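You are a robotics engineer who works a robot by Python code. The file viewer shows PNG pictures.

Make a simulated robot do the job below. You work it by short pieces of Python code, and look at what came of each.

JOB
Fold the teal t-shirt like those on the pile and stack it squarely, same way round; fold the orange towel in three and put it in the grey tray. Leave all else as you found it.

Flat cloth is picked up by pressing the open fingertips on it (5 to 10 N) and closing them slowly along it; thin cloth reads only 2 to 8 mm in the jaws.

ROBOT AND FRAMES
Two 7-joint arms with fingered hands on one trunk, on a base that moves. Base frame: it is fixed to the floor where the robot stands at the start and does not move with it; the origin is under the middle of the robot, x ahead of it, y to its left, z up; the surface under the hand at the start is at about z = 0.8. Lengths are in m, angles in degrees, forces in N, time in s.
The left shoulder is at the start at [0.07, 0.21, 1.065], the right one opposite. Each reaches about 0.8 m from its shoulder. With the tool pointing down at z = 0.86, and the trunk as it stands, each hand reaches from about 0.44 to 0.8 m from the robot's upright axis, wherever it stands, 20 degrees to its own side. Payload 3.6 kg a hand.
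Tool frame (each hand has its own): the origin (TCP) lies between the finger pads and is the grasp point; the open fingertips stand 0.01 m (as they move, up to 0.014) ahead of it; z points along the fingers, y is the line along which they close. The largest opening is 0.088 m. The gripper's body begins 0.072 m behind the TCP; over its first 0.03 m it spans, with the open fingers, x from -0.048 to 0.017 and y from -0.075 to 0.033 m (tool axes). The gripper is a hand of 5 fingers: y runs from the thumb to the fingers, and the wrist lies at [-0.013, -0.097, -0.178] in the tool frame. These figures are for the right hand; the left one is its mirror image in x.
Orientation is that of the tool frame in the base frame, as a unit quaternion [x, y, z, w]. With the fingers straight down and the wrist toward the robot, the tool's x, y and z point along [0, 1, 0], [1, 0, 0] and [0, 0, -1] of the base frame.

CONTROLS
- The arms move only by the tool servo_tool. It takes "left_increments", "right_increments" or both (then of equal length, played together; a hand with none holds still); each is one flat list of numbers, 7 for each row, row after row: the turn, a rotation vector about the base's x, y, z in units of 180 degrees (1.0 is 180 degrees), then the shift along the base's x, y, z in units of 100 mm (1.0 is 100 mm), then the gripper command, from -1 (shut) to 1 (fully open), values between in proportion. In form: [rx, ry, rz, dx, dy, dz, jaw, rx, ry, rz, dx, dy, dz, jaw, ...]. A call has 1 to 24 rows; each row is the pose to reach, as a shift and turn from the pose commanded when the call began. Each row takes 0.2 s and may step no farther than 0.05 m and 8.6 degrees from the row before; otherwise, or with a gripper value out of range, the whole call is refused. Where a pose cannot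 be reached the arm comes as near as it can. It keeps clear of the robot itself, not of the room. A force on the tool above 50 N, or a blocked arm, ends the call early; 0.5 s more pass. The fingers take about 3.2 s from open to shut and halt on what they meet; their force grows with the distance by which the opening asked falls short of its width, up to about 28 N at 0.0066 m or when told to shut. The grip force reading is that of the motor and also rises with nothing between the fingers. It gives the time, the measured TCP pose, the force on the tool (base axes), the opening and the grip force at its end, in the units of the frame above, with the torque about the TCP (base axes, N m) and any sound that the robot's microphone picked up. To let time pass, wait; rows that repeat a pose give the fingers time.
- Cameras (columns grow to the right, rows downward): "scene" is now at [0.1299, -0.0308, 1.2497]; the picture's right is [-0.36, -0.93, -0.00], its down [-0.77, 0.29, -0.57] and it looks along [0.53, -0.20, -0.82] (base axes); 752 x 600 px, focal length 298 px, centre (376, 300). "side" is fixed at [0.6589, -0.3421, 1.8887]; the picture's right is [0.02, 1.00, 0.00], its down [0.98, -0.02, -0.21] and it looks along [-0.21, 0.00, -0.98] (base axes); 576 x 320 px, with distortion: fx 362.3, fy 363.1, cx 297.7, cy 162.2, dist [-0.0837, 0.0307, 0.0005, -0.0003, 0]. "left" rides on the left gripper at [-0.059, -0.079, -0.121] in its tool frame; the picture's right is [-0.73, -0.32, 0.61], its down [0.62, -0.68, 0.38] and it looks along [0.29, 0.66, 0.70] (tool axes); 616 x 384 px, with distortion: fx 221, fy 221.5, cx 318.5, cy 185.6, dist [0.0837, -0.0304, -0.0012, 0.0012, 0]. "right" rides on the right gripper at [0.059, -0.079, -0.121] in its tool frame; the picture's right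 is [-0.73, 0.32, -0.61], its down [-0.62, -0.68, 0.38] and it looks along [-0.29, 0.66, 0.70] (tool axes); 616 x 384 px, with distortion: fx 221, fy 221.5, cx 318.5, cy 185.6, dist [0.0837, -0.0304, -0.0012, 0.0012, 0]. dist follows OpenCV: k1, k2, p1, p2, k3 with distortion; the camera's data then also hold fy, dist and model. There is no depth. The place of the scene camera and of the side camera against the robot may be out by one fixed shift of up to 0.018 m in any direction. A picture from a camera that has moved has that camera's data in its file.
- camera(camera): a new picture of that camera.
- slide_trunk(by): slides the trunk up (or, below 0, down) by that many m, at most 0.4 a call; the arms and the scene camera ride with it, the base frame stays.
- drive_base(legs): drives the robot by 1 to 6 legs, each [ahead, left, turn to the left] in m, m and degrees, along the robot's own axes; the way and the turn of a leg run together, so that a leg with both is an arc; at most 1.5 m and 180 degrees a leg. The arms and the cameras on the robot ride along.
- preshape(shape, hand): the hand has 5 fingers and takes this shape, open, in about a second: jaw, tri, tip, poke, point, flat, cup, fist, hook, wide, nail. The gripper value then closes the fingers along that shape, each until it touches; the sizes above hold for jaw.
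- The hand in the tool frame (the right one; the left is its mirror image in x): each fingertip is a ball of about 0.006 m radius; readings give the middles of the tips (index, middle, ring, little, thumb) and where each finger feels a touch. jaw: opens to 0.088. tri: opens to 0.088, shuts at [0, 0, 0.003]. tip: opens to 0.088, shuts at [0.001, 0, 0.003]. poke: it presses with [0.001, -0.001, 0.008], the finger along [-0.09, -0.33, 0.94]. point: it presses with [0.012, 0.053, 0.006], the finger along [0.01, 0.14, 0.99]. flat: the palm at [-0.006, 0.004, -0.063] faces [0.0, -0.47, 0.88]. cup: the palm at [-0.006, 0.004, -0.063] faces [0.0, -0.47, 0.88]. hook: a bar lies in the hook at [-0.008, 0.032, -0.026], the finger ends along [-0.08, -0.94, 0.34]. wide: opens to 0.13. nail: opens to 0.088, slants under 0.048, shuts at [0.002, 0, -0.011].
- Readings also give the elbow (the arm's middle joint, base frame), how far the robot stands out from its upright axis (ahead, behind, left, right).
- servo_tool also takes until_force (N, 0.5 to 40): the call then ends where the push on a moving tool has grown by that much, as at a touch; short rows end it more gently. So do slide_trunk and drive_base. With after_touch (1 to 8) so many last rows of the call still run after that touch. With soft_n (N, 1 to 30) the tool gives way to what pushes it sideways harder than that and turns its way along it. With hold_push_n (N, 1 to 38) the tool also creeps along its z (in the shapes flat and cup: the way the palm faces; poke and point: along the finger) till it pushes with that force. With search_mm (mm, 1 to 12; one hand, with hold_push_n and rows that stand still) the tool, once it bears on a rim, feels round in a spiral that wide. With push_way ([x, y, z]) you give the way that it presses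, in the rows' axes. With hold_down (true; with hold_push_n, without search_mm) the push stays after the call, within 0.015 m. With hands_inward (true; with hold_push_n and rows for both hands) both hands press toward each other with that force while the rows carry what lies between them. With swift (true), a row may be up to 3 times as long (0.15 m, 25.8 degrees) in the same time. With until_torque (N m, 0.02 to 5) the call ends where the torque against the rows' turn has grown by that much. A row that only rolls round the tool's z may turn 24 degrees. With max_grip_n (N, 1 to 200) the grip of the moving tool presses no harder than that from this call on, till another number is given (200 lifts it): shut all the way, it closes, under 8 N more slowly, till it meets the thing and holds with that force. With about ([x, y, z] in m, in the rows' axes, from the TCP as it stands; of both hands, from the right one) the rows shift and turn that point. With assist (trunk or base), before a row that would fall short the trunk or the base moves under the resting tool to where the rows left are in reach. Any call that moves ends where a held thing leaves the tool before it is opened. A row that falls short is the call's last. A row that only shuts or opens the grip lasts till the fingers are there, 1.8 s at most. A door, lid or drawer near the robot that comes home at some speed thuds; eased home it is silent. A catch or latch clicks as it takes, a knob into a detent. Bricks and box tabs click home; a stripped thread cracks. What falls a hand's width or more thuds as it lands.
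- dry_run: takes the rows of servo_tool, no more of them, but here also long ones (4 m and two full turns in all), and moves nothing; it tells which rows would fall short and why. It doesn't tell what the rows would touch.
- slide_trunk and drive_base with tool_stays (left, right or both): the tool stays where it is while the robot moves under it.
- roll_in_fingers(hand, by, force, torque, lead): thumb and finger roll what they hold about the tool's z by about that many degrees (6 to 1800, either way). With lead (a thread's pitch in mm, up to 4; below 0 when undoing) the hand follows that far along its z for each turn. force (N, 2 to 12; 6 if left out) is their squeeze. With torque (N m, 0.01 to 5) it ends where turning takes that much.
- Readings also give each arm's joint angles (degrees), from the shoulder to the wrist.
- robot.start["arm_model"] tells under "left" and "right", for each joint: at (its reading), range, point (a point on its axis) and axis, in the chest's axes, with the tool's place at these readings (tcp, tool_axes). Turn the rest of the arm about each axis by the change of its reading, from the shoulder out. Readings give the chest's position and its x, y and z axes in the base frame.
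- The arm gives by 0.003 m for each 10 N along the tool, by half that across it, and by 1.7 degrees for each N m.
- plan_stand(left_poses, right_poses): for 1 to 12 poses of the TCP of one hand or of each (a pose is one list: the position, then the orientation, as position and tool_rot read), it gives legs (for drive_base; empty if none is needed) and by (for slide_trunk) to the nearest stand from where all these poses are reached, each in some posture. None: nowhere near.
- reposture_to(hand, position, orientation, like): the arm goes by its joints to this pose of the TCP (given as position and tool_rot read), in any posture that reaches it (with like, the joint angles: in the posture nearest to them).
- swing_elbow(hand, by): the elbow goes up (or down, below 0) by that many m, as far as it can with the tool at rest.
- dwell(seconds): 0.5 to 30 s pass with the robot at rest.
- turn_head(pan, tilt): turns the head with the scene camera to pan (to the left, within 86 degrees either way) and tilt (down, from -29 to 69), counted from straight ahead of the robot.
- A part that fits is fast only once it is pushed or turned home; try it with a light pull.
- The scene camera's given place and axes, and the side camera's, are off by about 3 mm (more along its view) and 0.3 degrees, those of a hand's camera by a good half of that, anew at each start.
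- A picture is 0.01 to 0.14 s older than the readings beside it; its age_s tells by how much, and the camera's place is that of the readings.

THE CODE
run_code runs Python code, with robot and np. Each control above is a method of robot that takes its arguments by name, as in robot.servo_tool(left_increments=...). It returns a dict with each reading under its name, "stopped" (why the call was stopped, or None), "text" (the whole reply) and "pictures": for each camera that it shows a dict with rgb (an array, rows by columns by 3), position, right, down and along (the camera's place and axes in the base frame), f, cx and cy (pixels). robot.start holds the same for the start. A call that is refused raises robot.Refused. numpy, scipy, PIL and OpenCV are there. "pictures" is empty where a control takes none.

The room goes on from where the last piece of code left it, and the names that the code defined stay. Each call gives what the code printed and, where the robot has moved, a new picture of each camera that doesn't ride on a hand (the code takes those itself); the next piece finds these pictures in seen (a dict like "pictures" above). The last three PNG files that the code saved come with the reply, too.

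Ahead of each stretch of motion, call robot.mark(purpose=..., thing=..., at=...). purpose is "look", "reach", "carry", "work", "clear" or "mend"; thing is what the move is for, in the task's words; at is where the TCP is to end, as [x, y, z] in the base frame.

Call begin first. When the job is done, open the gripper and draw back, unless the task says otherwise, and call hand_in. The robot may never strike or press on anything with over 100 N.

Request:
begin()

```text
The code runs in /workdir/runs/start0.
t: 0.0
left_position: [0.5441, 0.0304, 1.0261]
left_tool_rot: [0.707, 0.707, 0.001, -0.001]
left_contact_force: [0.0, 0.0, 0.0]
left_torque: [0.0, 0.0, 0.0]
left_opening: 0.0877
left_grip_force: 0.2
left_shape: jaw
left_fingertips: [[-0.0044, 0.049, 0.0018], [0.0086, 0.0492, 0.0029], [0.0237, 0.0502, -0.0003], [0.0353, 0.0482, -0.0165], [-0.0007, -0.0505, 0.0008]]
left_joint angles: [128.1, 22.1, -112.1, 98.9, 87.5, -68.4, 77.0]
left_elbow: [0.308, 0.301, 1.238]
right_position: [0.434, -0.3729, 1.0086]
right_tool_rot: [0.707, 0.707, -0.001, -0.001]
right_contact_force: [0.0, 0.0, 0.0]
right_torque: [0.0, 0.0, 0.0]
right_opening: 0.0877
right_grip_force: 0.0
right_shape: jaw
right_fingertips: [[0.0052, 0.0496, 0.0019], [-0.0097, 0.0495, 0.0034], [-0.0235, 0.0501, 0.0003], [-0.0357, 0.0478, -0.0159], [0.0001, -0.05, 0.0007]]
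right_joint angles: [15.4, 118.8, -8.1, 122.2, 99.1, -49.9, 32.5]
right_elbow: [0.06, -0.481, 1.211]
trunk travel left (down, up): [-0.6, 0.34]
robot x, y, heading: [-0.0017, -0.0019, -0.1]
stands out: [0.61, 0.27, 0.37, 0.56]
chest position: [0.0024, -0.0012, 1.0644]
chest axes: [[1.0, 0.0, -0.0022], [0.0, 1.0, 0.0012], [0.0022, -0.0012, 1.0]]
head pan, tilt: [-20.8, 55.0]
at 0 s; pictures: scene, side
```

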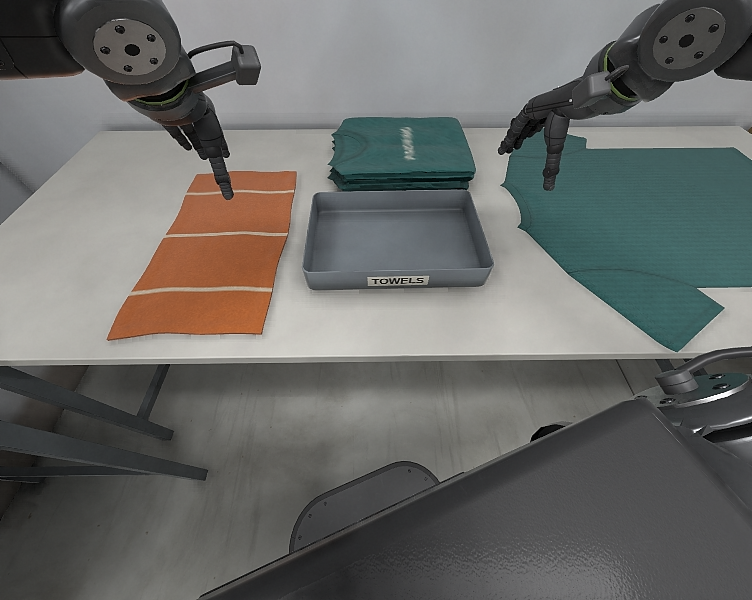

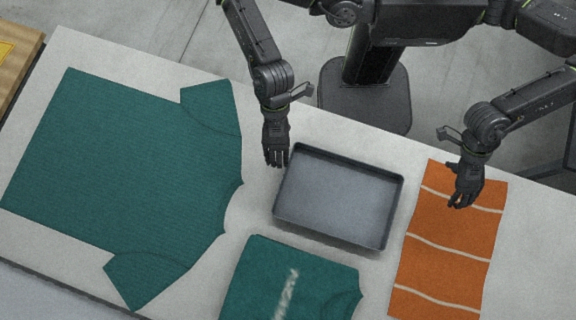

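```python
import cv2, json
from PIL import Image
print(robot.start.keys())
P=robot.start['pictures']
for k,v in P.items():
    print(k,{a:b for a,b in v.items() if a!='rgb'})
def save(name,rgb,s=1,crop=None):
    im=Image.fromarray(np.asarray(rgb).astype(np.uint8))
    if crop: im=im.crop(crop)
    if s!=1: im=im.resize((int(im.width*s),int(im.height*s)),Image.LANCZOS)
    im.save(name)
save('side0.png',P['side']['rgb'],3)
L=robot.camera(camera='left')['pictures']['left']; R=robot.camera(camera='right')['pictures']['right']
save('l0.png',L['rgb'],2); save('r0.png',R['rgb'],2)
print(robot.start['arm_model'])
```

```text
dict_keys(['stopped', 'text', 't', 'left_position', 'left_tool_rot', 'left_contact_force', 'left_torque', 'left_opening', 'left_grip_force', 'left_shape', 'left_fingertips', 'left_joint angles', 'left_elbow', 'right_position', 'right_tool_rot', 'right_contact_force', 'right_torque', 'right_opening', 'right_grip_force', 'right_shape', 'right_fingertips', 'right_joint angles', 'right_elbow', 'trunk travel left (down, up)', 'robot x, y, heading', 'stands out', 'chest position', 'chest axes', 'head pan, tilt', 'pictures', 'arm_model'])
scene {'position': array([ 0.1299, -0.0308,  1.2497]), 'right': array([-3.552e-01, -9.348e-01, -3.000e-04]), 'down': array([-0.7666,  0.2915, -0.5721]), 'along': array([ 0.5348, -0.203 , -0.8202]), 'f': 298.4, 'cx': 376.0, 'cy': 300.0, 'age_s': 0.067}
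right {'position': array([ 0.3549, -0.3148,  1.1293]), 'right': array([ 0.3216, -0.7277,  0.6058]), 'down': array([-0.6832, -0.6213, -0.3836]), 'along': array([ 0.6555, -0.2906, -0.6971]), 'f': 221.0, 'cx': 318.5, 'cy': 185.6, 'fy': 221.5, 'dist': array([ 0.0837, -0.0304, -0.0012,  0.0012,  0.    ]), 'model': 'radial', 'age_s': 0.079}
left {'position': array([ 0.4653, -0.0283,  1.1477]), 'right': array([-0.3241, -0.7235, -0.6095]), 'down': array([-0.6796,  0.6262, -0.3821]), 'along': array([ 0.6581,  0.2904, -0.6947]), 'f': 221.0, 'cx': 318.5, 'cy': 185.6, 'fy': 221.5, 'dist': array([ 0.0837, -0.0304, -0.0012,  0.0012,  0.    ]), 'model': 'radial', 'age_s': 0.078}
side {'position': array([ 0.6589, -0.3421,  1.8887]), 'right': array([0.0186, 0.9998, 0.    ]), 'down': array([ 0.9781, -0.0182, -0.2076]), 'along': array([-0.2075,  0.0039, -0.9782]), 'f': 362.3, 'cx': 297.7, 'cy': 162.2, 'fy': 363.1, 'dist': array([-0.0837,  0.0307,  0.0005, -0.0003,  0.    ]), 'model': 'radial', 'age_s': 0.091}
{'left': {'at': [128.15, 22.15, -112.09, 98.87, 87.51, -68.44, 76.97], 'range': [[-66.0, 170.0], [-23.0, 147.0], [-147.0, 147.0], [2.0, 144.0], [-164.0, 164.0], [-81.0, 81.0], [-172.0, 172.0]], 'point': [[0.0676, 0.1436, 0.0001], [0.0676, 0.2115, 0.0], [0.1346, 0.2463, 0.0528], [0.3055, 0.3024, 0.1736], [0.3649, 0.225, 0.1744], [0.4419, 0.0455, 0.1417], [0.4752, 0.0454, 0.0979]], 'axis': [[0.0, -1.0, 0.0012], [-0.6194, 0.0009, 0.7851], [-0.7271, -0.3777, -0.5733], [0.4627, 0.3473, -0.8157], [-0.389, 0.9063, 0.1653], [-0.7758, -0.2255, -0.5893], [-0.605, 0.0007, 0.7962]], 'slides': [False, False, False, False, False, False, False], 'tcp': [0.5395, 0.0328, -0.0358], 'tool_axes': [[0.0004, 1.0, -0.0005], [1.0, -0.0004, 0.004], [0.004, -0.0005, -1.0]]}, 'right': {'at': [15.35, 118.76, -8.05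, 122.24, 99.15, -49.93, 32.52], 'range': [[-66.0, 170.0], [-23.0, 147.0], [-147.0, 147.0], [2.0, 144.0], [-164.0, 164.0], [-81.0, 81.0], [-172.0, 172.0]], 'point': [[0.0676, -0.1411, 0.0005], [0.0676, -0.209, 0.0005], [0.0558, -0.2897, 0.0433], [0.057, -0.4798, 0.1474], [0.1533, -0.4641, 0.1495], [0.3322, -0.3828, 0.1248], [0.3654, -0.3829, 0.081]], 'axis': [[0.0, -1.0, 0.0012], [-0.9637, -0.0003, -0.2669], [-0.1284, -0.8761, 0.4647], [-0.0967, 0.4774, 0.8733], [0.9033, 0.4106, -0.1244], [0.428, -0.8429, 0.3261], [0.6037, -0.0019, -0.7972]], 'slides': [False, False, False, False, False, False, False], 'tcp': [0.4295, -0.3706, -0.0528], 'tool_axes': [[0.0007, 1.0, -0.0019], [1.0, -0.0007, 0.0024], [0.0024, -0.0019, -1.0]]}}
at 0 s; pictures: side0.png, l0.png, r0.png
```

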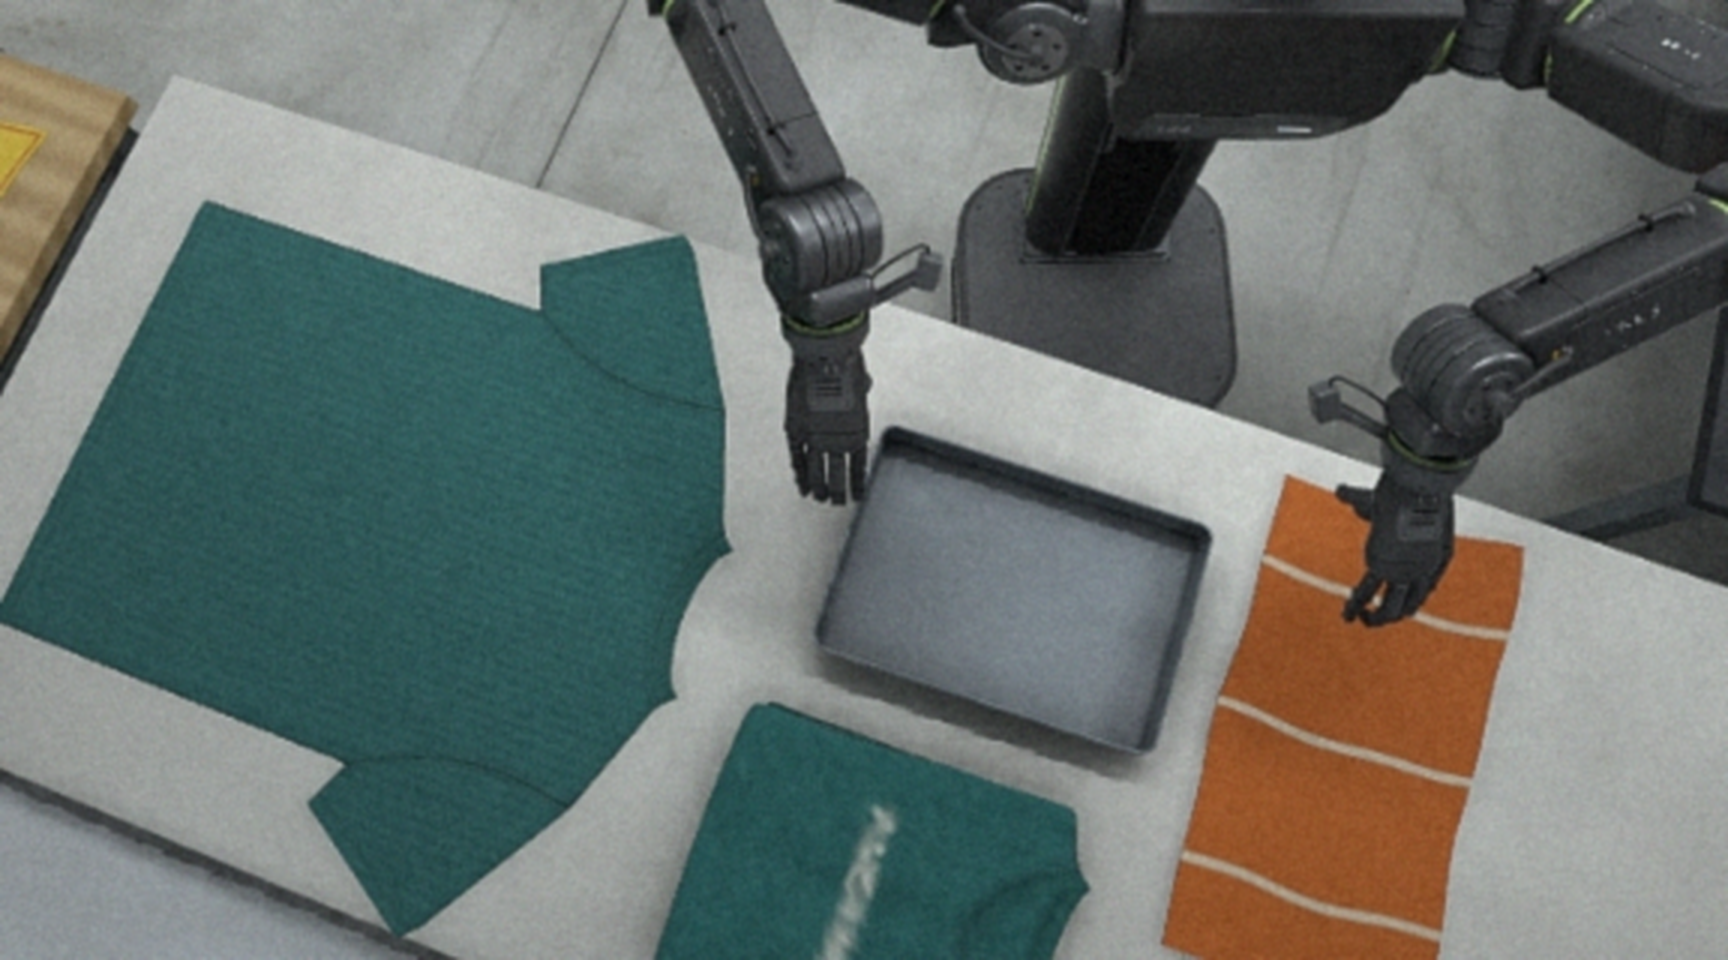

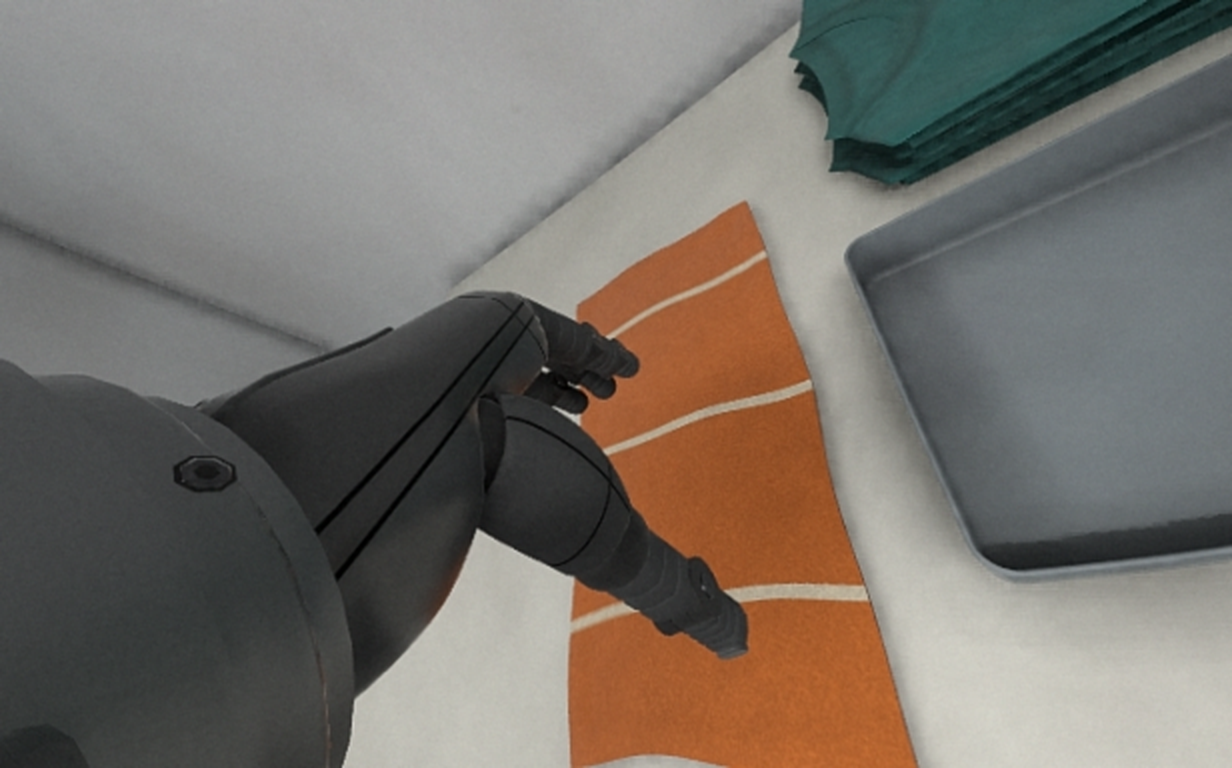

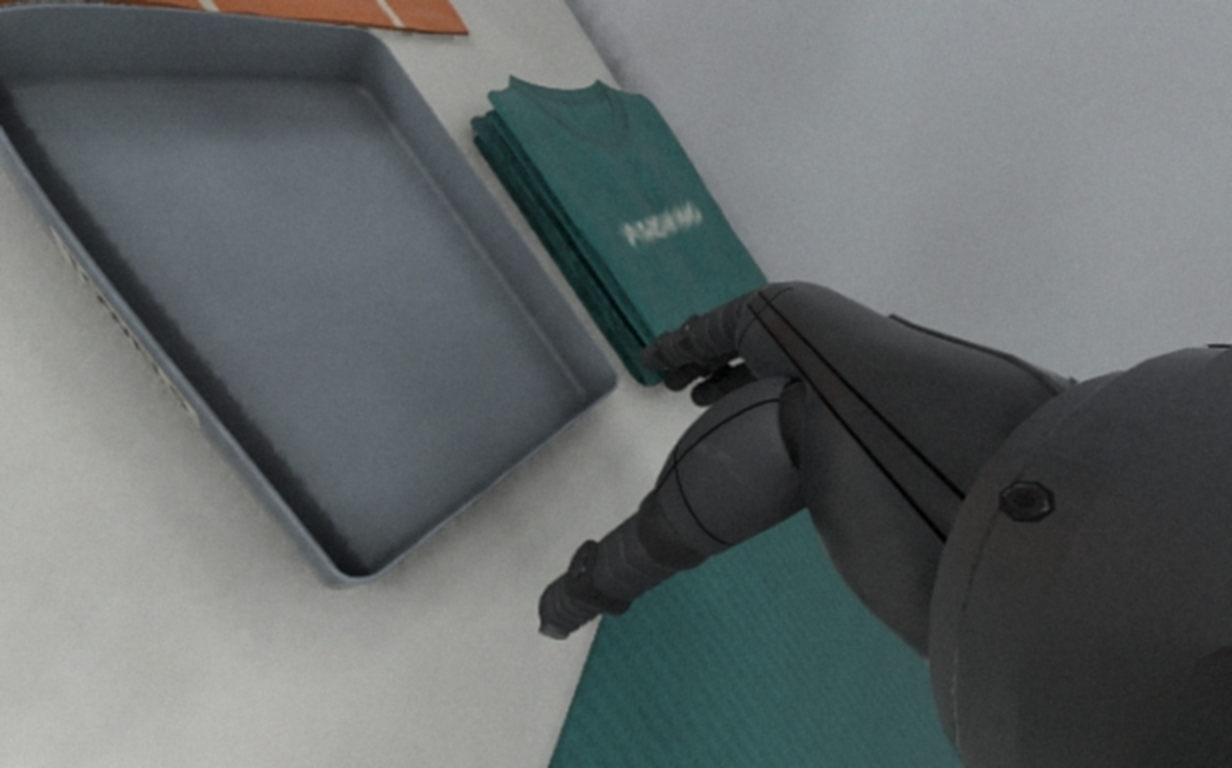

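```python
from scipy.spatial.transform import Rotation as Rot
def Kd(c):
    K=np.array([[c['f'],0,c['cx']],[0,c.get('fy',c['f']),c['cy']],[0,0,1.]]); d=np.array(c.get('dist',np.zeros(5)),float); return K,d
def Rc(c): 
    M=np.array([c['right'],c['down'],c['along']],float); u,s,vt=np.linalg.svd(M); return u@vt
def proj(c,X):
    X=np.atleast_2d(X); q=(X-c['position'])@Rc(c).T; K,d=Kd(c)
    x=q[:,0]/q[:,2]; y=q[:,1]/q[:,2]; r2=x*x+y*y
    k=1+d[0]*r2+d[1]*r2*r2+d[4]*r2**3
    xd=x*k+2*d[2]*x*y+d[3]*(r2+2*x*x); yd=y*k+d[2]*(r2+2*y*y)+2*d[3]*x*y
    uv=np.stack([K[0,0]*xd+K[0,2],K[1,1]*yd+K[1,2]],1)
    uv[(q[:,2]<=0.01)|((r2>3.2)&(abs(d[0])>0))]=-1e4
    return uv
def ray(c,u,v):
    K,d=Kd(c); p=cv2.undistortPointsIter(np.array([[[u,v]]],float),K,d,None,None,(3,50,1e-9))[0,0]
    r=Rc(c).T@np.array([p[0],p[1],1]); return r/np.linalg.norm(r)
def back(c,u,v,z):
    r=ray(c,u,v); return c['position']+r*(z-c['position'][2])/r[2]
def tri(obs):
    A=np.zeros((3,3));b=np.zeros(3)
    for c,u,v in obs:
        r=ray(c,u,v);M=np.eye(3)-np.outer(r,r);A+=M;b+=M@c['position']
    X=np.linalg.solve(A,b)
    return X,[np.linalg.norm(np.cross(X-c['position'],ray(c,u,v))) for c,u,v in obs]
S0=P['scene'];D0=P['side'];L0=L;R0=R
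print('towel far right corner',tri([(S0,296.5,171.5),(L0,746/2,201/2),(R0,468/2,34/2),(D0,1163/3,944/3)]))
print('towel near right',tri([(S0,262,334),(D0,1285/3,476/3)]))
print('towel near left',tri([(S0,107,340),(D0,1524/3,547/3)]))
print('sleeve near',tri([(S0,677,351),(D0,688/3,236/3)]))
print('sleeve near2',tri([(S0,724,308),(D0,541/3,266/3)]))
print('pile collar near',tri([(L0,827/2,138/2),(R0,488/2,95/2),(D0,1088/3,886/3)]))
print('pile collar far',tri([(L0,790/2,55/2),(R0,511/2,76/2)]))
save('scene0.png',S0['rgb'],4,(300,100,560,300))
```

```text
towel far right corner (array([ 0.88010735, -0.09141654,  0.80214856]), [np.float64(0.0017074358180304626), np.float64(0.003044508634299823), np.float64(0.005185520656360929), np.float64(0.0034811827457871367)])
towel near right (array([0.42471123, 0.06561721, 0.80333926]), [np.float64(0.00195942054732035), np.float64(0.001959420547320379)])
towel near left (array([0.50511132, 0.31076404, 0.80368974]), [np.float64(0.0031682749589246207), np.float64(0.0031682749589247543)])
sleeve near (array([ 0.1518316, -0.5528656,  0.8120857]), [np.float64(0.00031577010429986377), np.float64(0.00031577010429963885)])
sleeve near2 (array([ 0.18185126, -0.71112809,  0.80815176]), [np.float64(0.0012121616107758975), np.float64(0.0012121616107759678)])
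pile collar near (array([ 0.81977234, -0.1629881 ,  0.82387572]), [np.float64(0.012826580857657784), np.float64(0.012594709705949305), np.float64(0.0013650124998606052)])
pile collar far (array([ 0.83577326, -0.17274243,  0.87508575]), [np.float64(0.03479818552153306), np.float64(0.03479818552153291)])
at 0 s; pictures: scene0.png
```

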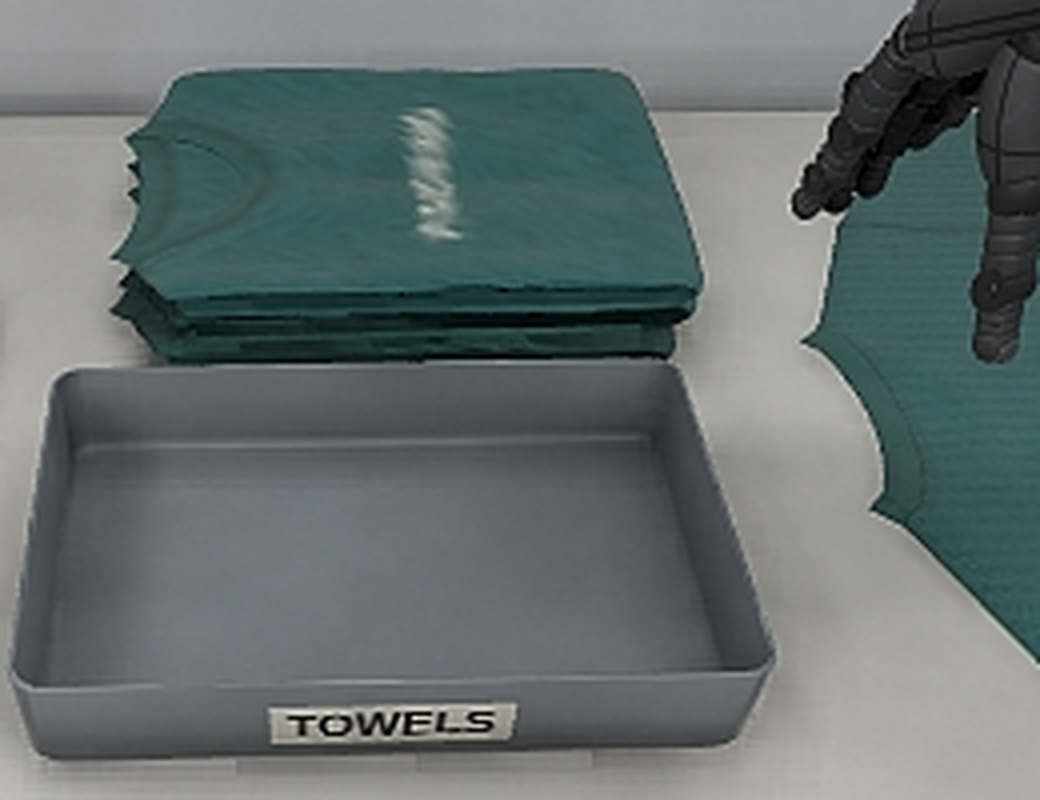

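```python
ZT=0.80
a=back(D0,175/3,76/3,ZT); b=back(D0,1727/3,583/3,ZT); print(a,b,np.degrees(np.arctan2(*(b-a)[1::-1]))-90)
a=back(S0,0,361,ZT); b=back(S0,751,351,ZT); print(a,b,np.degrees(np.arctan2(*(a-b)[1::-1]))-90)
a=back(S0,105,130,ZT); b=back(S0,738,126,ZT); print(a,b,np.degrees(np.arctan2(*(a-b)[1::-1]))-90)
TH=np.radians(-19.5)
def setTH(t):
    global TH,EU,EV,RT
    TH=t;EU=np.array([np.cos(TH),np.sin(TH),0]);EV=np.array([-np.sin(TH),np.cos(TH),0]); RT=np.array([EU,EV,[0,0,1]]).T
setTH(TH)
def T2B(p): return np.asarray(p,float)@RT.T
def B2T(p): return np.asarray(p,float)@RT
def ortho(c,z=ZT,ur=(0.2,1.15),vr=(-1.2,0.7),ppm=800,grid=0.1,name=None,pts=None):
    W=int((vr[1]-vr[0])*ppm);H=int((ur[1]-ur[0])*ppm)
    vv,uu=np.meshgrid(vr[1]-(np.arange(W)+.5)/ppm,ur[1]-(np.arange(H)+.5)/ppm)
    X=T2B(np.stack([uu.ravel(),vv.ravel(),np.full(uu.size,z)],1))
    uv=proj(c,X).astype(np.float32)
    im=cv2.remap(np.ascontiguousarray(c['rgb']).astype(np.uint8),uv[:,0].reshape(H,W),uv[:,1].reshape(H,W),cv2.INTER_CUBIC)
    if grid:
        ov=im.copy()
        for u in np.arange(np.ceil(ur[0]/grid)*grid,ur[1],grid):
            y=int(round((ur[1]-u)*ppm));cv2.line(ov,(0,y),(W,y),(255,255,0),1)
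        for v in np.arange(np.ceil(vr[0]/grid)*grid,vr[1],grid):
            x=int(round((vr[1]-v)*ppm));cv2.line(ov,(x,0),(x,H),(255,255,0),1)
        im=cv2.addWeighted(im,0.7,ov,0.3,0)
        for u in np.arange(np.ceil(ur[0]/grid)*grid,ur[1],grid):
            y=int(round((ur[1]-u)*ppm));cv2.putText(im,'%.2f'%u,(2,y-2),0,0.45,(255,0,0),1)
        for v in np.arange(np.ceil(vr[0]/grid)*grid,vr[1],grid):
            x=int(round((vr[1]-v)*ppm));cv2.putText(im,'%.2f'%v,(x+2,12),0,0.45,(255,0,0),1)
    if pts is not None:
        for p in pts: cv2.circle(im,(int(round((vr[1]-p[1])*ppm)),int(round((ur[1]-p[0])*ppm))),4,(255,0,255),1)
    if name: Image.fromarray(im).save(name)
    return im
ortho(S0,name='o_s.png');ortho(D0,name='o_d.png');
```

```text
[-0.07553775 -1.1643544   0.8       ] [0.54686916 0.53447082 0.8       ] -20.12156612161668
[0.5262899  0.46579588 0.8       ] [ 0.10904899 -0.68106944  0.8       ] -19.991885662951773
[1.30801484 0.4060315  0.8       ] [ 0.63870748 -1.42248536  0.8       ] -20.10456518729339
at 0 s; pictures: o_s.png, o_d.png
```

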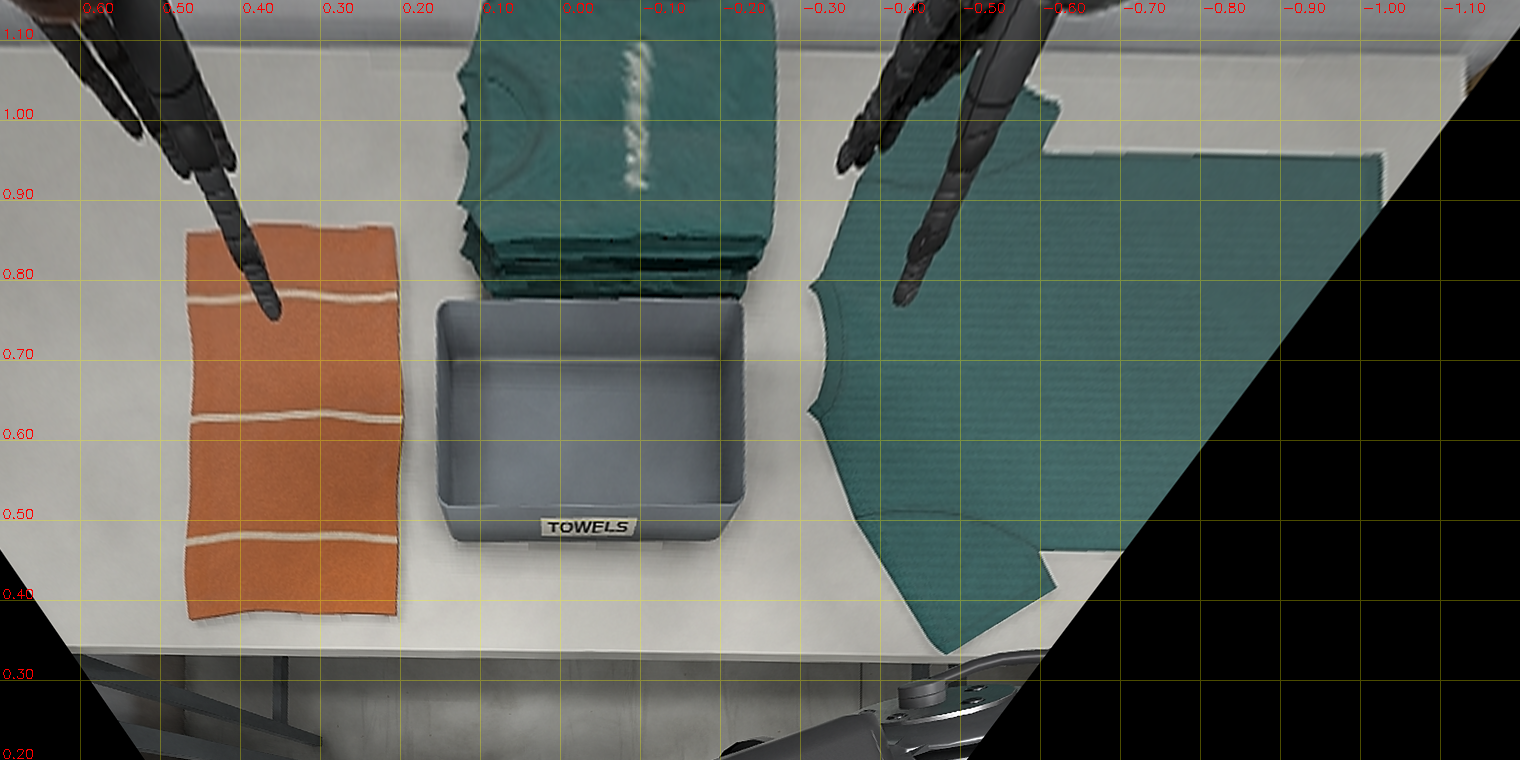

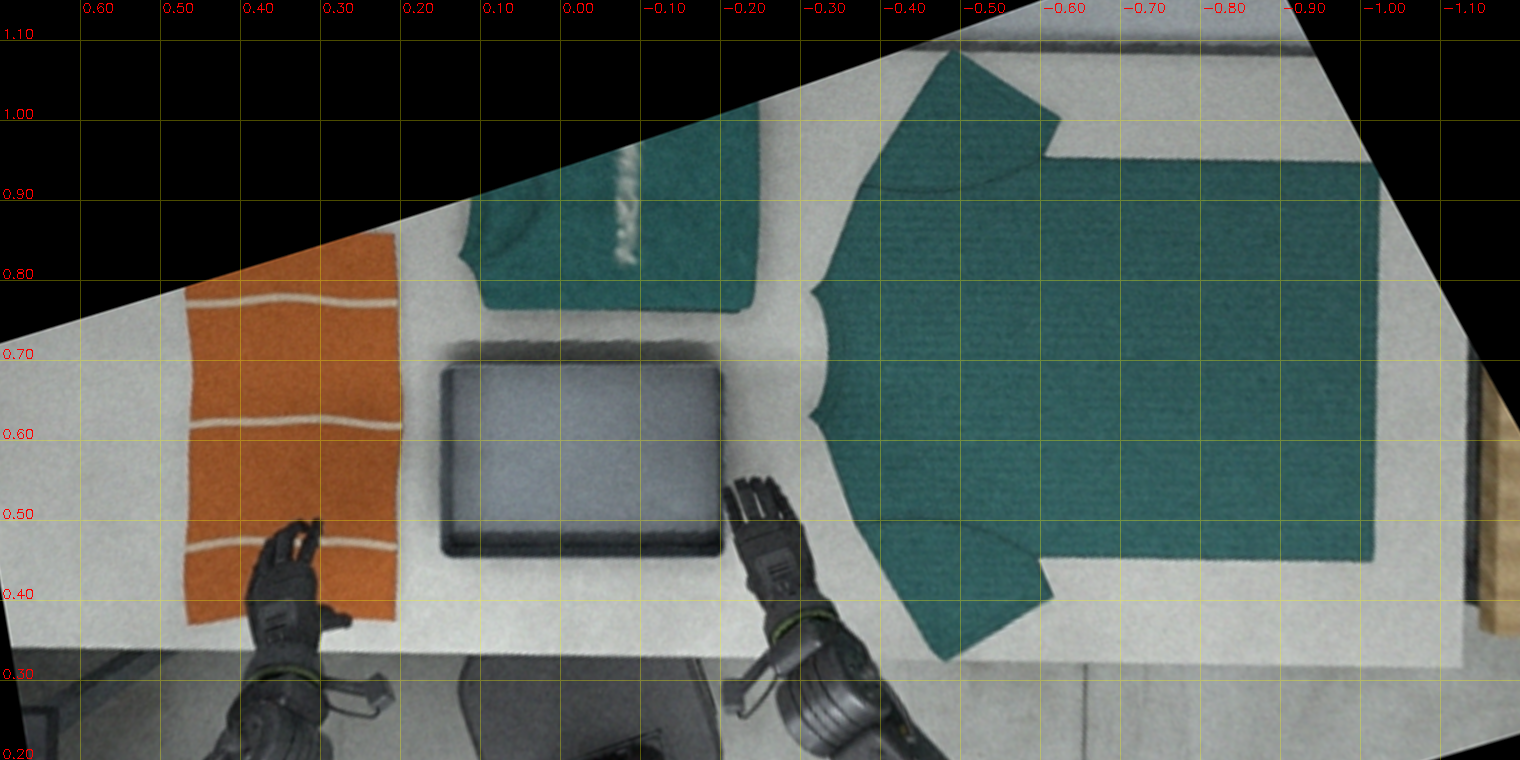

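```python
setTH(np.radians(-20.07))
def s4(x,y): return (S0,300+x/4-.375,100+y/4-.375)
def d3(x,y): return (D0,(x-1)/3,(y-1)/3)
def l2(x,y): return (L0,x/2-.25,y/2-.25)
def r2(x,y): return (R0,x/2-.25,y/2-.25)
def tt(n,o):
    X,e=tri(o);print(n,B2T(X).round(4),np.round(e,4))
tt('collar near',[s4(110,259),d3(1088,886),l2(827,138),r2(488,95)])
tt('collar near',[s4(110,259),d3(1088,886)])
tt('collar near',[s4(110,259),l2(827,138)])
tt('collar far',[s4(123,137),l2(790,55),r2(599,80)])
tt('collar near2',[s4(110,259),l2(827,138),r2(511,76)])
tt('collar near2',[s4(110,259),d3(1088,886),l2(827,138),r2(511,76)])
tt('logo near',[s4(438,238),d3(885,807),r2(626,238)])
tt('logo far',[s4(425,109),r2(700,212)])
tt('tray rim FL',[s4(60,372),d3(1152,751),l2(847,255),r2(378,32)])
tt('tray rim NR',[s4(772,672),d3(886,429),r2(345,588)])
tt('tray rim FR',[s4(680,364),d3(817,643),r2(617,383)])
tt('tray rim NL',[s4(14,682),d3(1211,530),l2(1000,578)])
save('l_p.png',L0['rgb'],5,(380,0,616,110)); save('r_p.png',R0['rgb'],6,(225,25,400,205))
ortho(S0,z=0.85,ur=(0.68,1.12),vr=(-0.35,0.22),ppm=2000,grid=0.05,name='o_s.png');
```

```text
collar near [0.8241 0.1267 0.8311] [0.0082 0.     0.0092 0.0173]
collar near [0.8232 0.1255 0.841 ] [0.0009 0.0009]
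collar near [0.8355 0.1285 0.8337] [0.0003 0.0003]
collar far [0.9876 0.1305 0.8342] [0.0013 0.0022 0.0028]
collar near2 [0.8375 0.1287 0.834 ] [0.0011 0.0017 0.0028]
collar near2 [0.8263 0.1256 0.8411] [0.0019 0.0032 0.0033 0.0056]
logo near [ 0.8163 -0.0757  0.8575] [0.0034 0.0017 0.0026]
logo far [ 0.9976 -0.0779  0.8475] [0.0013 0.0013]
tray rim FL [0.6913 0.1421 0.8548] [0.0014 0.0038 0.0074 0.0094]
tray rim NR [ 0.4757 -0.1915  0.8541] [0.0014 0.0018 0.003 ]
tray rim FR [ 0.6933 -0.1899  0.8562] [0.0038 0.0035 0.0004]
tray rim NL [0.4687 0.1386 0.858 ] [0.0022 0.0012 0.0032]
at 0 s; pictures: l_p.png, r_p.png, o_s.png
```

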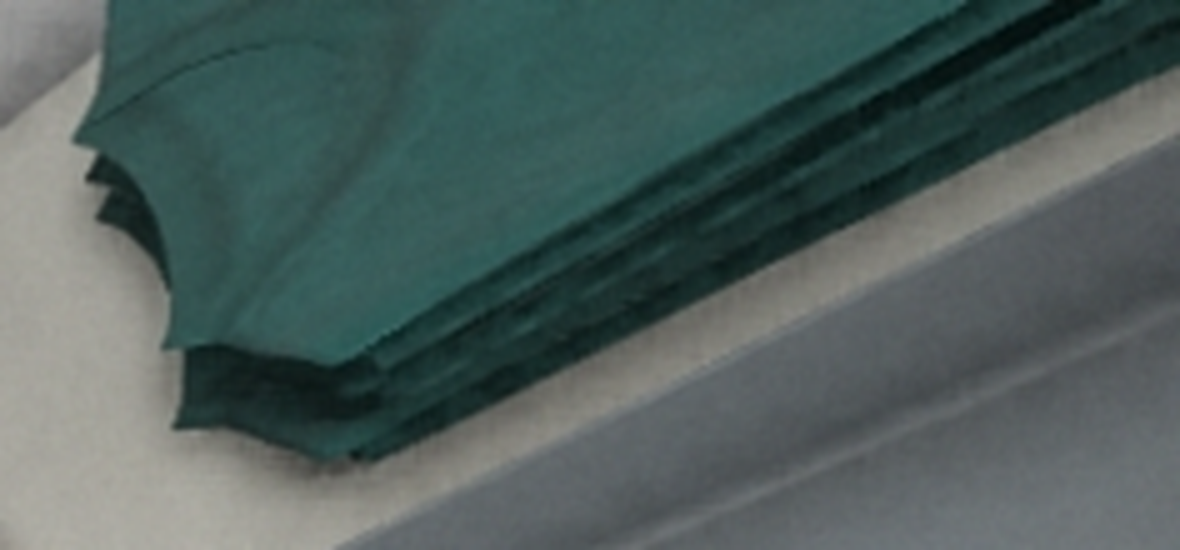

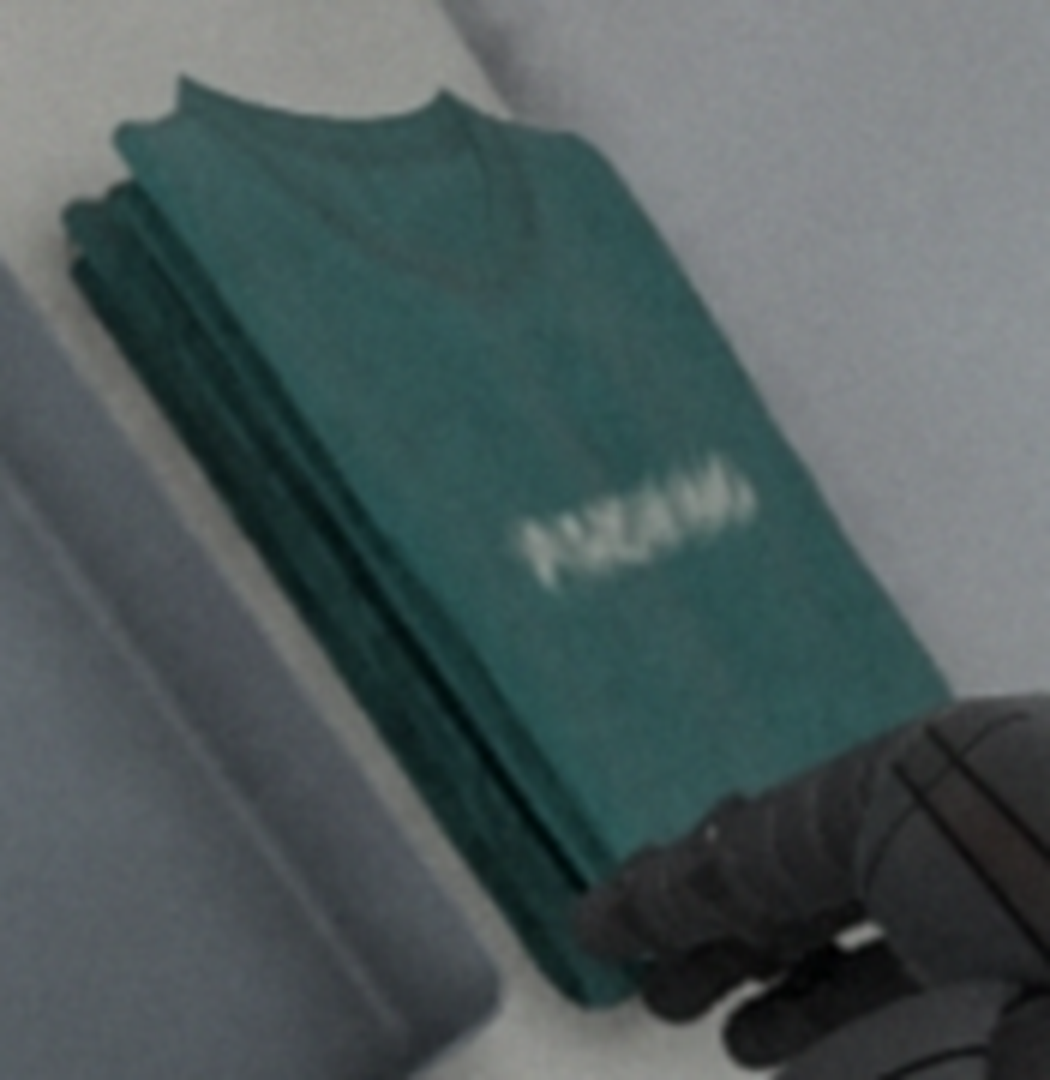

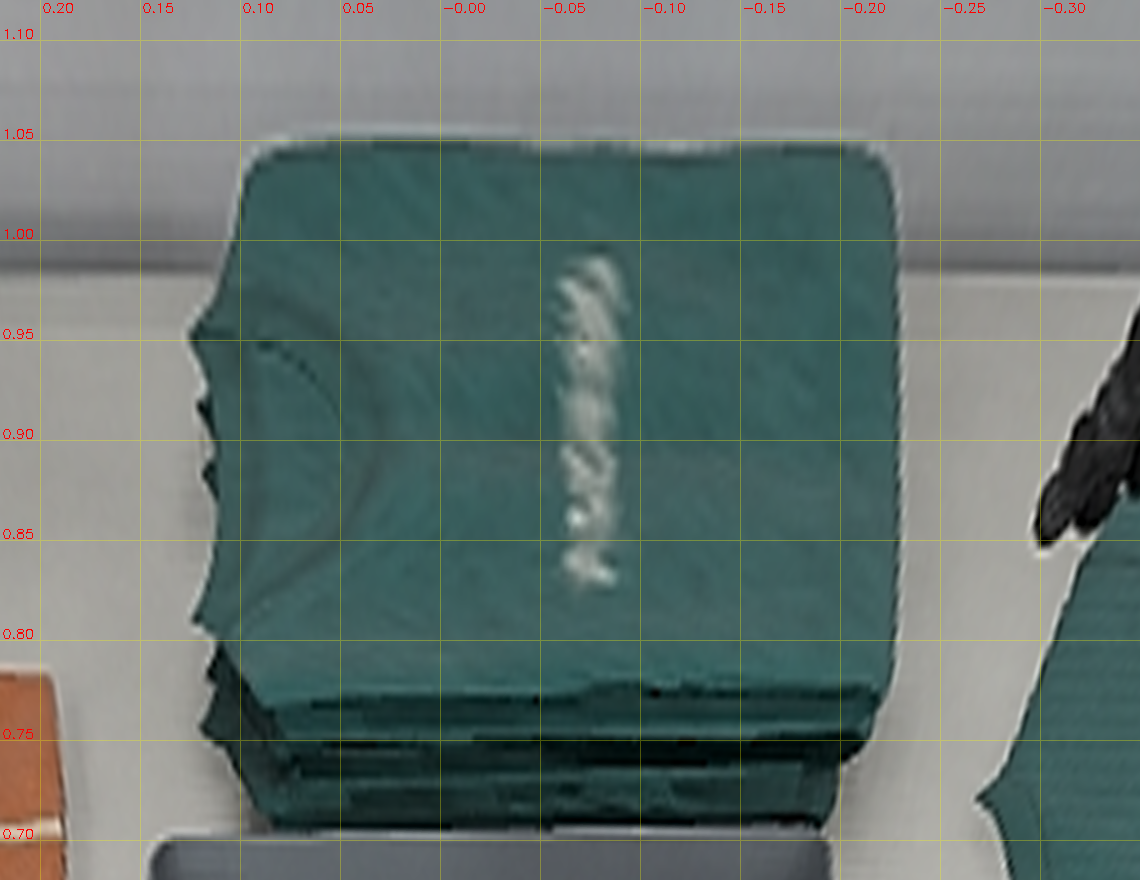

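```python
for z in (0.15,0.2,0.25,0.3,0.35):
    print(z,'col foot',back(D0,1025/3,260/3,z).round(3),back(D0,1168/3,260/3,z).round(3),'base L/R',back(D0,953/3,290/3,z).round(3),back(D0,1237/3,330/3,z).round(3),'rear',back(D0,1020/3,170/3,z).round(3),'scene front',back(S0,360,476,z).round(3),back(S0,438,482,z).round(3),back(S0,290,545,z).round(3))
save('a.png',D0['rgb'],7,(280,0,500,150))
save('b.png',np.clip(S0['rgb']*1.8,0,255),2,(0,330,752,600))
print(robot.start['text'][:200])
```

```text
0.15 col foot [-0.103 -0.101  0.15 ] [-0.1    0.147  0.15 ] base L/R [-0.05  -0.227  0.15 ] [0.029 0.256 0.15 ] rear [-0.274 -0.101  0.15 ] scene front [ 0.227 -0.013  0.15 ] [ 0.124 -0.237  0.15 ] [0.137 0.23  0.15 ]
0.2 col foot [-0.081 -0.108  0.2  ] [-0.079  0.133  0.2  ] base L/R [-0.03 -0.23  0.2 ] [0.047 0.239 0.2  ] rear [-0.247 -0.108  0.2  ] scene front [ 0.222 -0.014  0.2  ] [ 0.124 -0.228  0.2  ] [0.136 0.218 0.2  ]
0.25 col foot [-0.059 -0.115  0.25 ] [-0.057  0.119  0.25 ] base L/R [-0.009 -0.233  0.25 ] [0.065 0.222 0.25 ] rear [-0.22  -0.115  0.25 ] scene front [ 0.218 -0.014  0.25 ] [ 0.124 -0.218  0.25 ] [0.136 0.206 0.25 ]
0.3 col foot [-0.038 -0.122  0.3  ] [-0.035  0.105  0.3  ] base L/R [ 0.011 -0.237  0.3  ] [0.083 0.204 0.3  ] rear [-0.193 -0.122  0.3  ] scene front [ 0.213 -0.015  0.3  ] [ 0.125 -0.209  0.3  ] [0.136 0.194 0.3  ]
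0.35 col foot [-0.016 -0.129  0.35 ] [-0.013  0.091  0.35 ] base L/R [ 0.031 -0.24   0.35 ] [0.101 0.187 0.35 ] rear [-0.166 -0.129  0.35 ] scene front [ 0.209 -0.016  0.35 ] [ 0.125 -0.2    0.35 ] [0.135 0.182 0.35 ]
t: 0.0
left_position: [0.5441, 0.0304, 1.0261]
left_tool_rot: [0.707, 0.707, 0.001, -0.001]
left_contact_force: [0.0, 0.0, 0.0]
left_torque: [0.0, 0.0, 0.0]
left_opening: 0.0877
left_grip_force: 0.2
l
at 0 s; pictures: a.png, b.png
```

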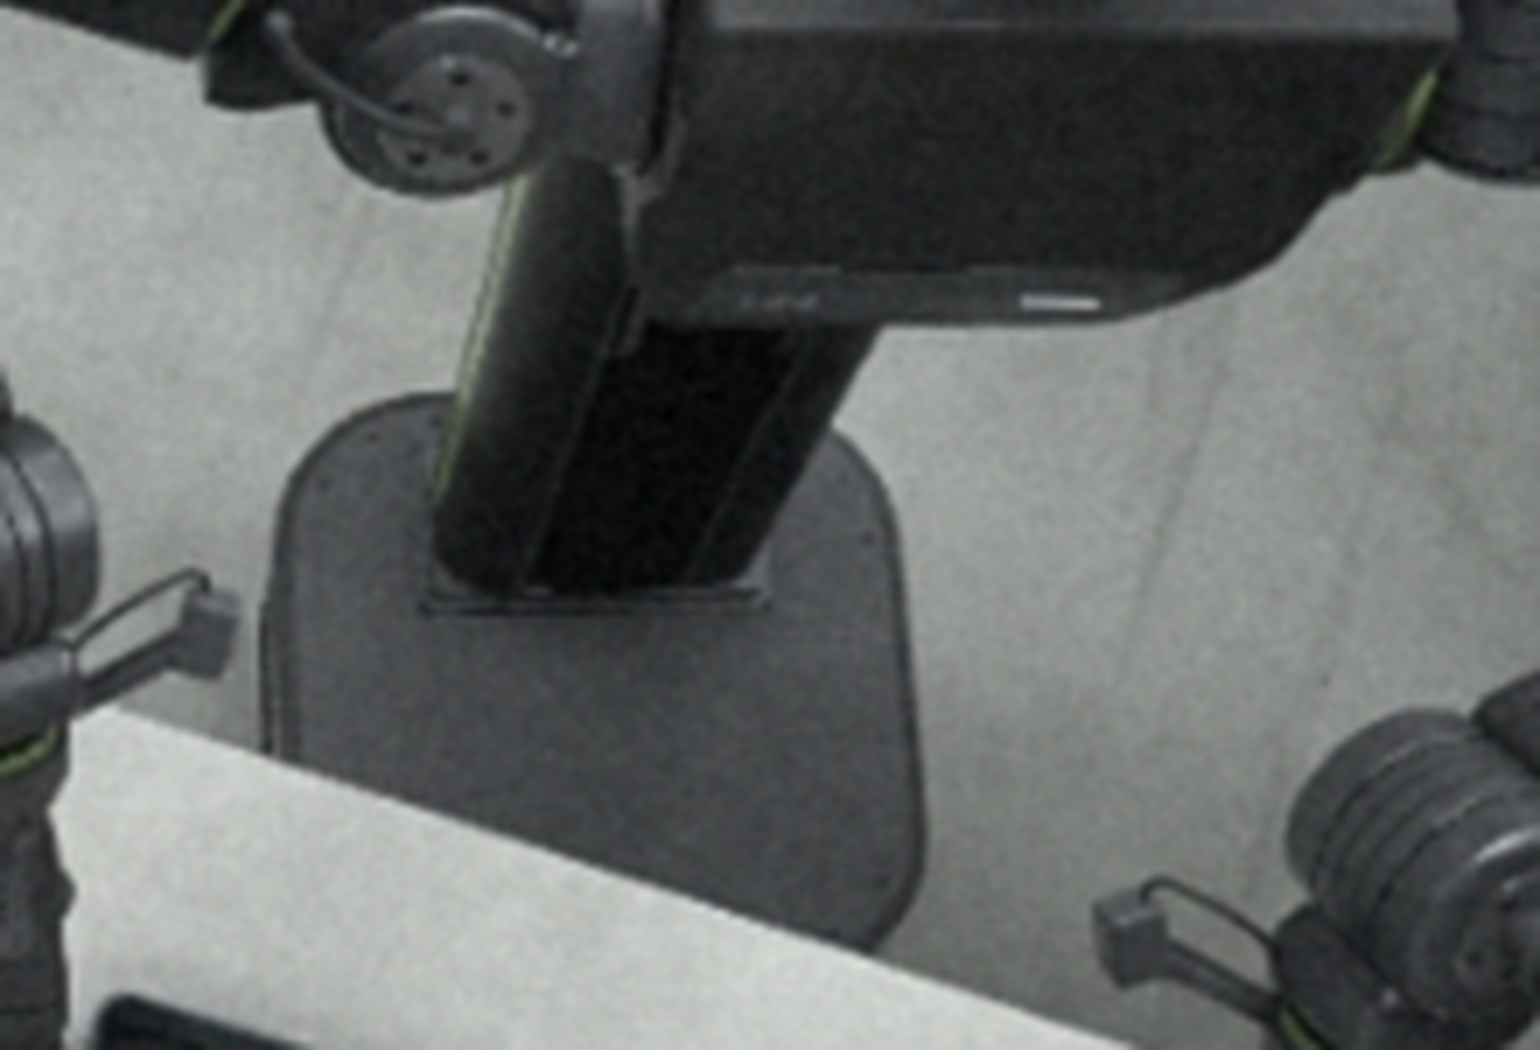

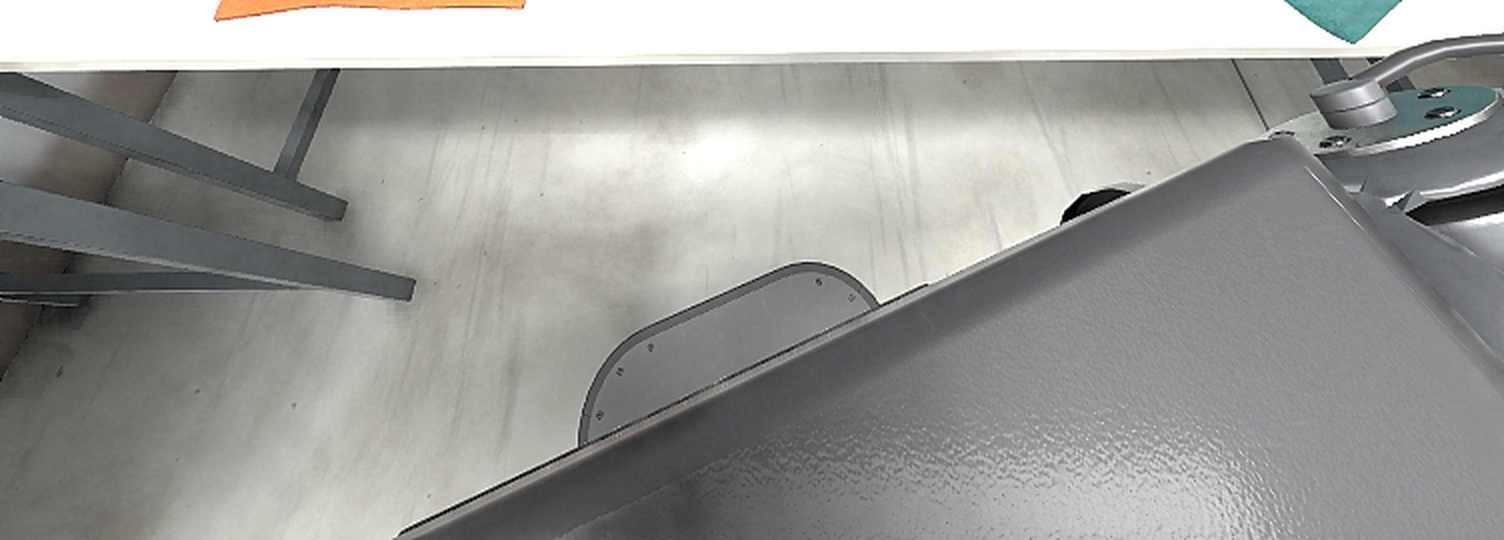

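```python
for z in (0.85,0.9,0.95,1.0,1.05,1.1):
    print(z,back(D0,280+700/7,325/7,z).round(3),back(D0,280+1100/7,322/7,z).round(3),back(D0,280+900/7,272/7,z).round(3),back(D0,280+1000/7,35/7,z).round(3), back(S0,420,497,z).round(3))
for n,(u,v) in dict(leg1=(207,475),leg2=(172,436),bar=(143,415),bar2=(163,366),r1=(662,362),r1b=(668,372),r2=(700,372)).items():
    print(n,[B2T(back(S0,u,v,z)).round(2) for z in (0,0.2,0.4,0.6)])
save('b.png',np.clip(S0['rgb']*1.8,0,255),8,(600,330,752,430))
save('a.png',D0['rgb'],7,(0,0,200,130))
```

```text
0.85 [ 0.067 -0.069  0.85 ] [0.066 0.117 0.85 ] [0.04  0.026 0.85 ] [-0.086  0.087  0.85 ] [ 0.122 -0.08   0.85 ]
0.9 [ 0.095 -0.082  0.9  ] [0.094 0.095 0.9  ] [0.07  0.009 0.9  ] [-0.05   0.066  0.9  ] [ 0.123 -0.074  0.9  ]
0.95 [ 0.124 -0.095  0.95 ] [0.123 0.073 0.95 ] [ 0.1   -0.009  0.95 ] [-0.014  0.046  0.95 ] [ 0.124 -0.068  0.95 ]
1.0 [ 0.152 -0.108  1.   ] [0.151 0.051 1.   ] [ 0.13  -0.027  1.   ] [0.022 0.025 1.   ] [ 0.125 -0.062  1.   ]
1.05 [ 0.181 -0.121  1.05 ] [0.18  0.029 1.05 ] [ 0.159 -0.045  1.05 ] [0.058 0.004 1.05 ] [ 0.126 -0.056  1.05 ]
1.1 [ 0.209 -0.134  1.1  ] [0.209 0.007 1.1  ] [ 0.189 -0.062  1.1  ] [ 0.094 -0.016  1.1  ] [ 0.127 -0.049  1.1  ]
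leg1 [array([0.24, 0.63, 0.  ]), array([0.22, 0.53, 0.2 ]), array([0.2 , 0.43, 0.4 ]), array([0.19, 0.33, 0.6 ])]
leg2 [array([0.37, 0.8 , 0.  ]), array([0.33, 0.68, 0.2 ]), array([0.3 , 0.55, 0.4 ]), array([0.26, 0.43, 0.6 ])]
bar [array([0.45, 0.95, 0.  ]), array([0.4, 0.8, 0.2]), array([0.35, 0.65, 0.4 ]), array([0.3, 0.5, 0.6])]
bar2 [array([0.66, 0.95, 0.  ]), array([0.58, 0.8 , 0.2 ]), array([0.49, 0.65, 0.4 ]), array([0.41, 0.5 , 0.6 ])]
r1 [array([ 0.65, -1.27,  0.  ]), array([ 0.57, -1.06,  0.2 ]), array([ 0.48, -0.86,  0.4 ]), array([ 0.4 , -0.65,  0.6 ])]
r1b [array([ 0.6 , -1.27,  0.  ]), array([ 0.53, -1.06,  0.2 ]), array([ 0.45, -0.86,  0.4 ]), array([ 0.38, -0.65,  0.6 ])]
r2 [array([ 0.6 , -1.41,  0.  ]), array([ 0.53, -1.18,  0.2 ]), array([ 0.45, -0.95,  0.4 ]), array([ 0.38, -0.72,  0.6 ])]
at 0 s; pictures: b.png, a.png
```

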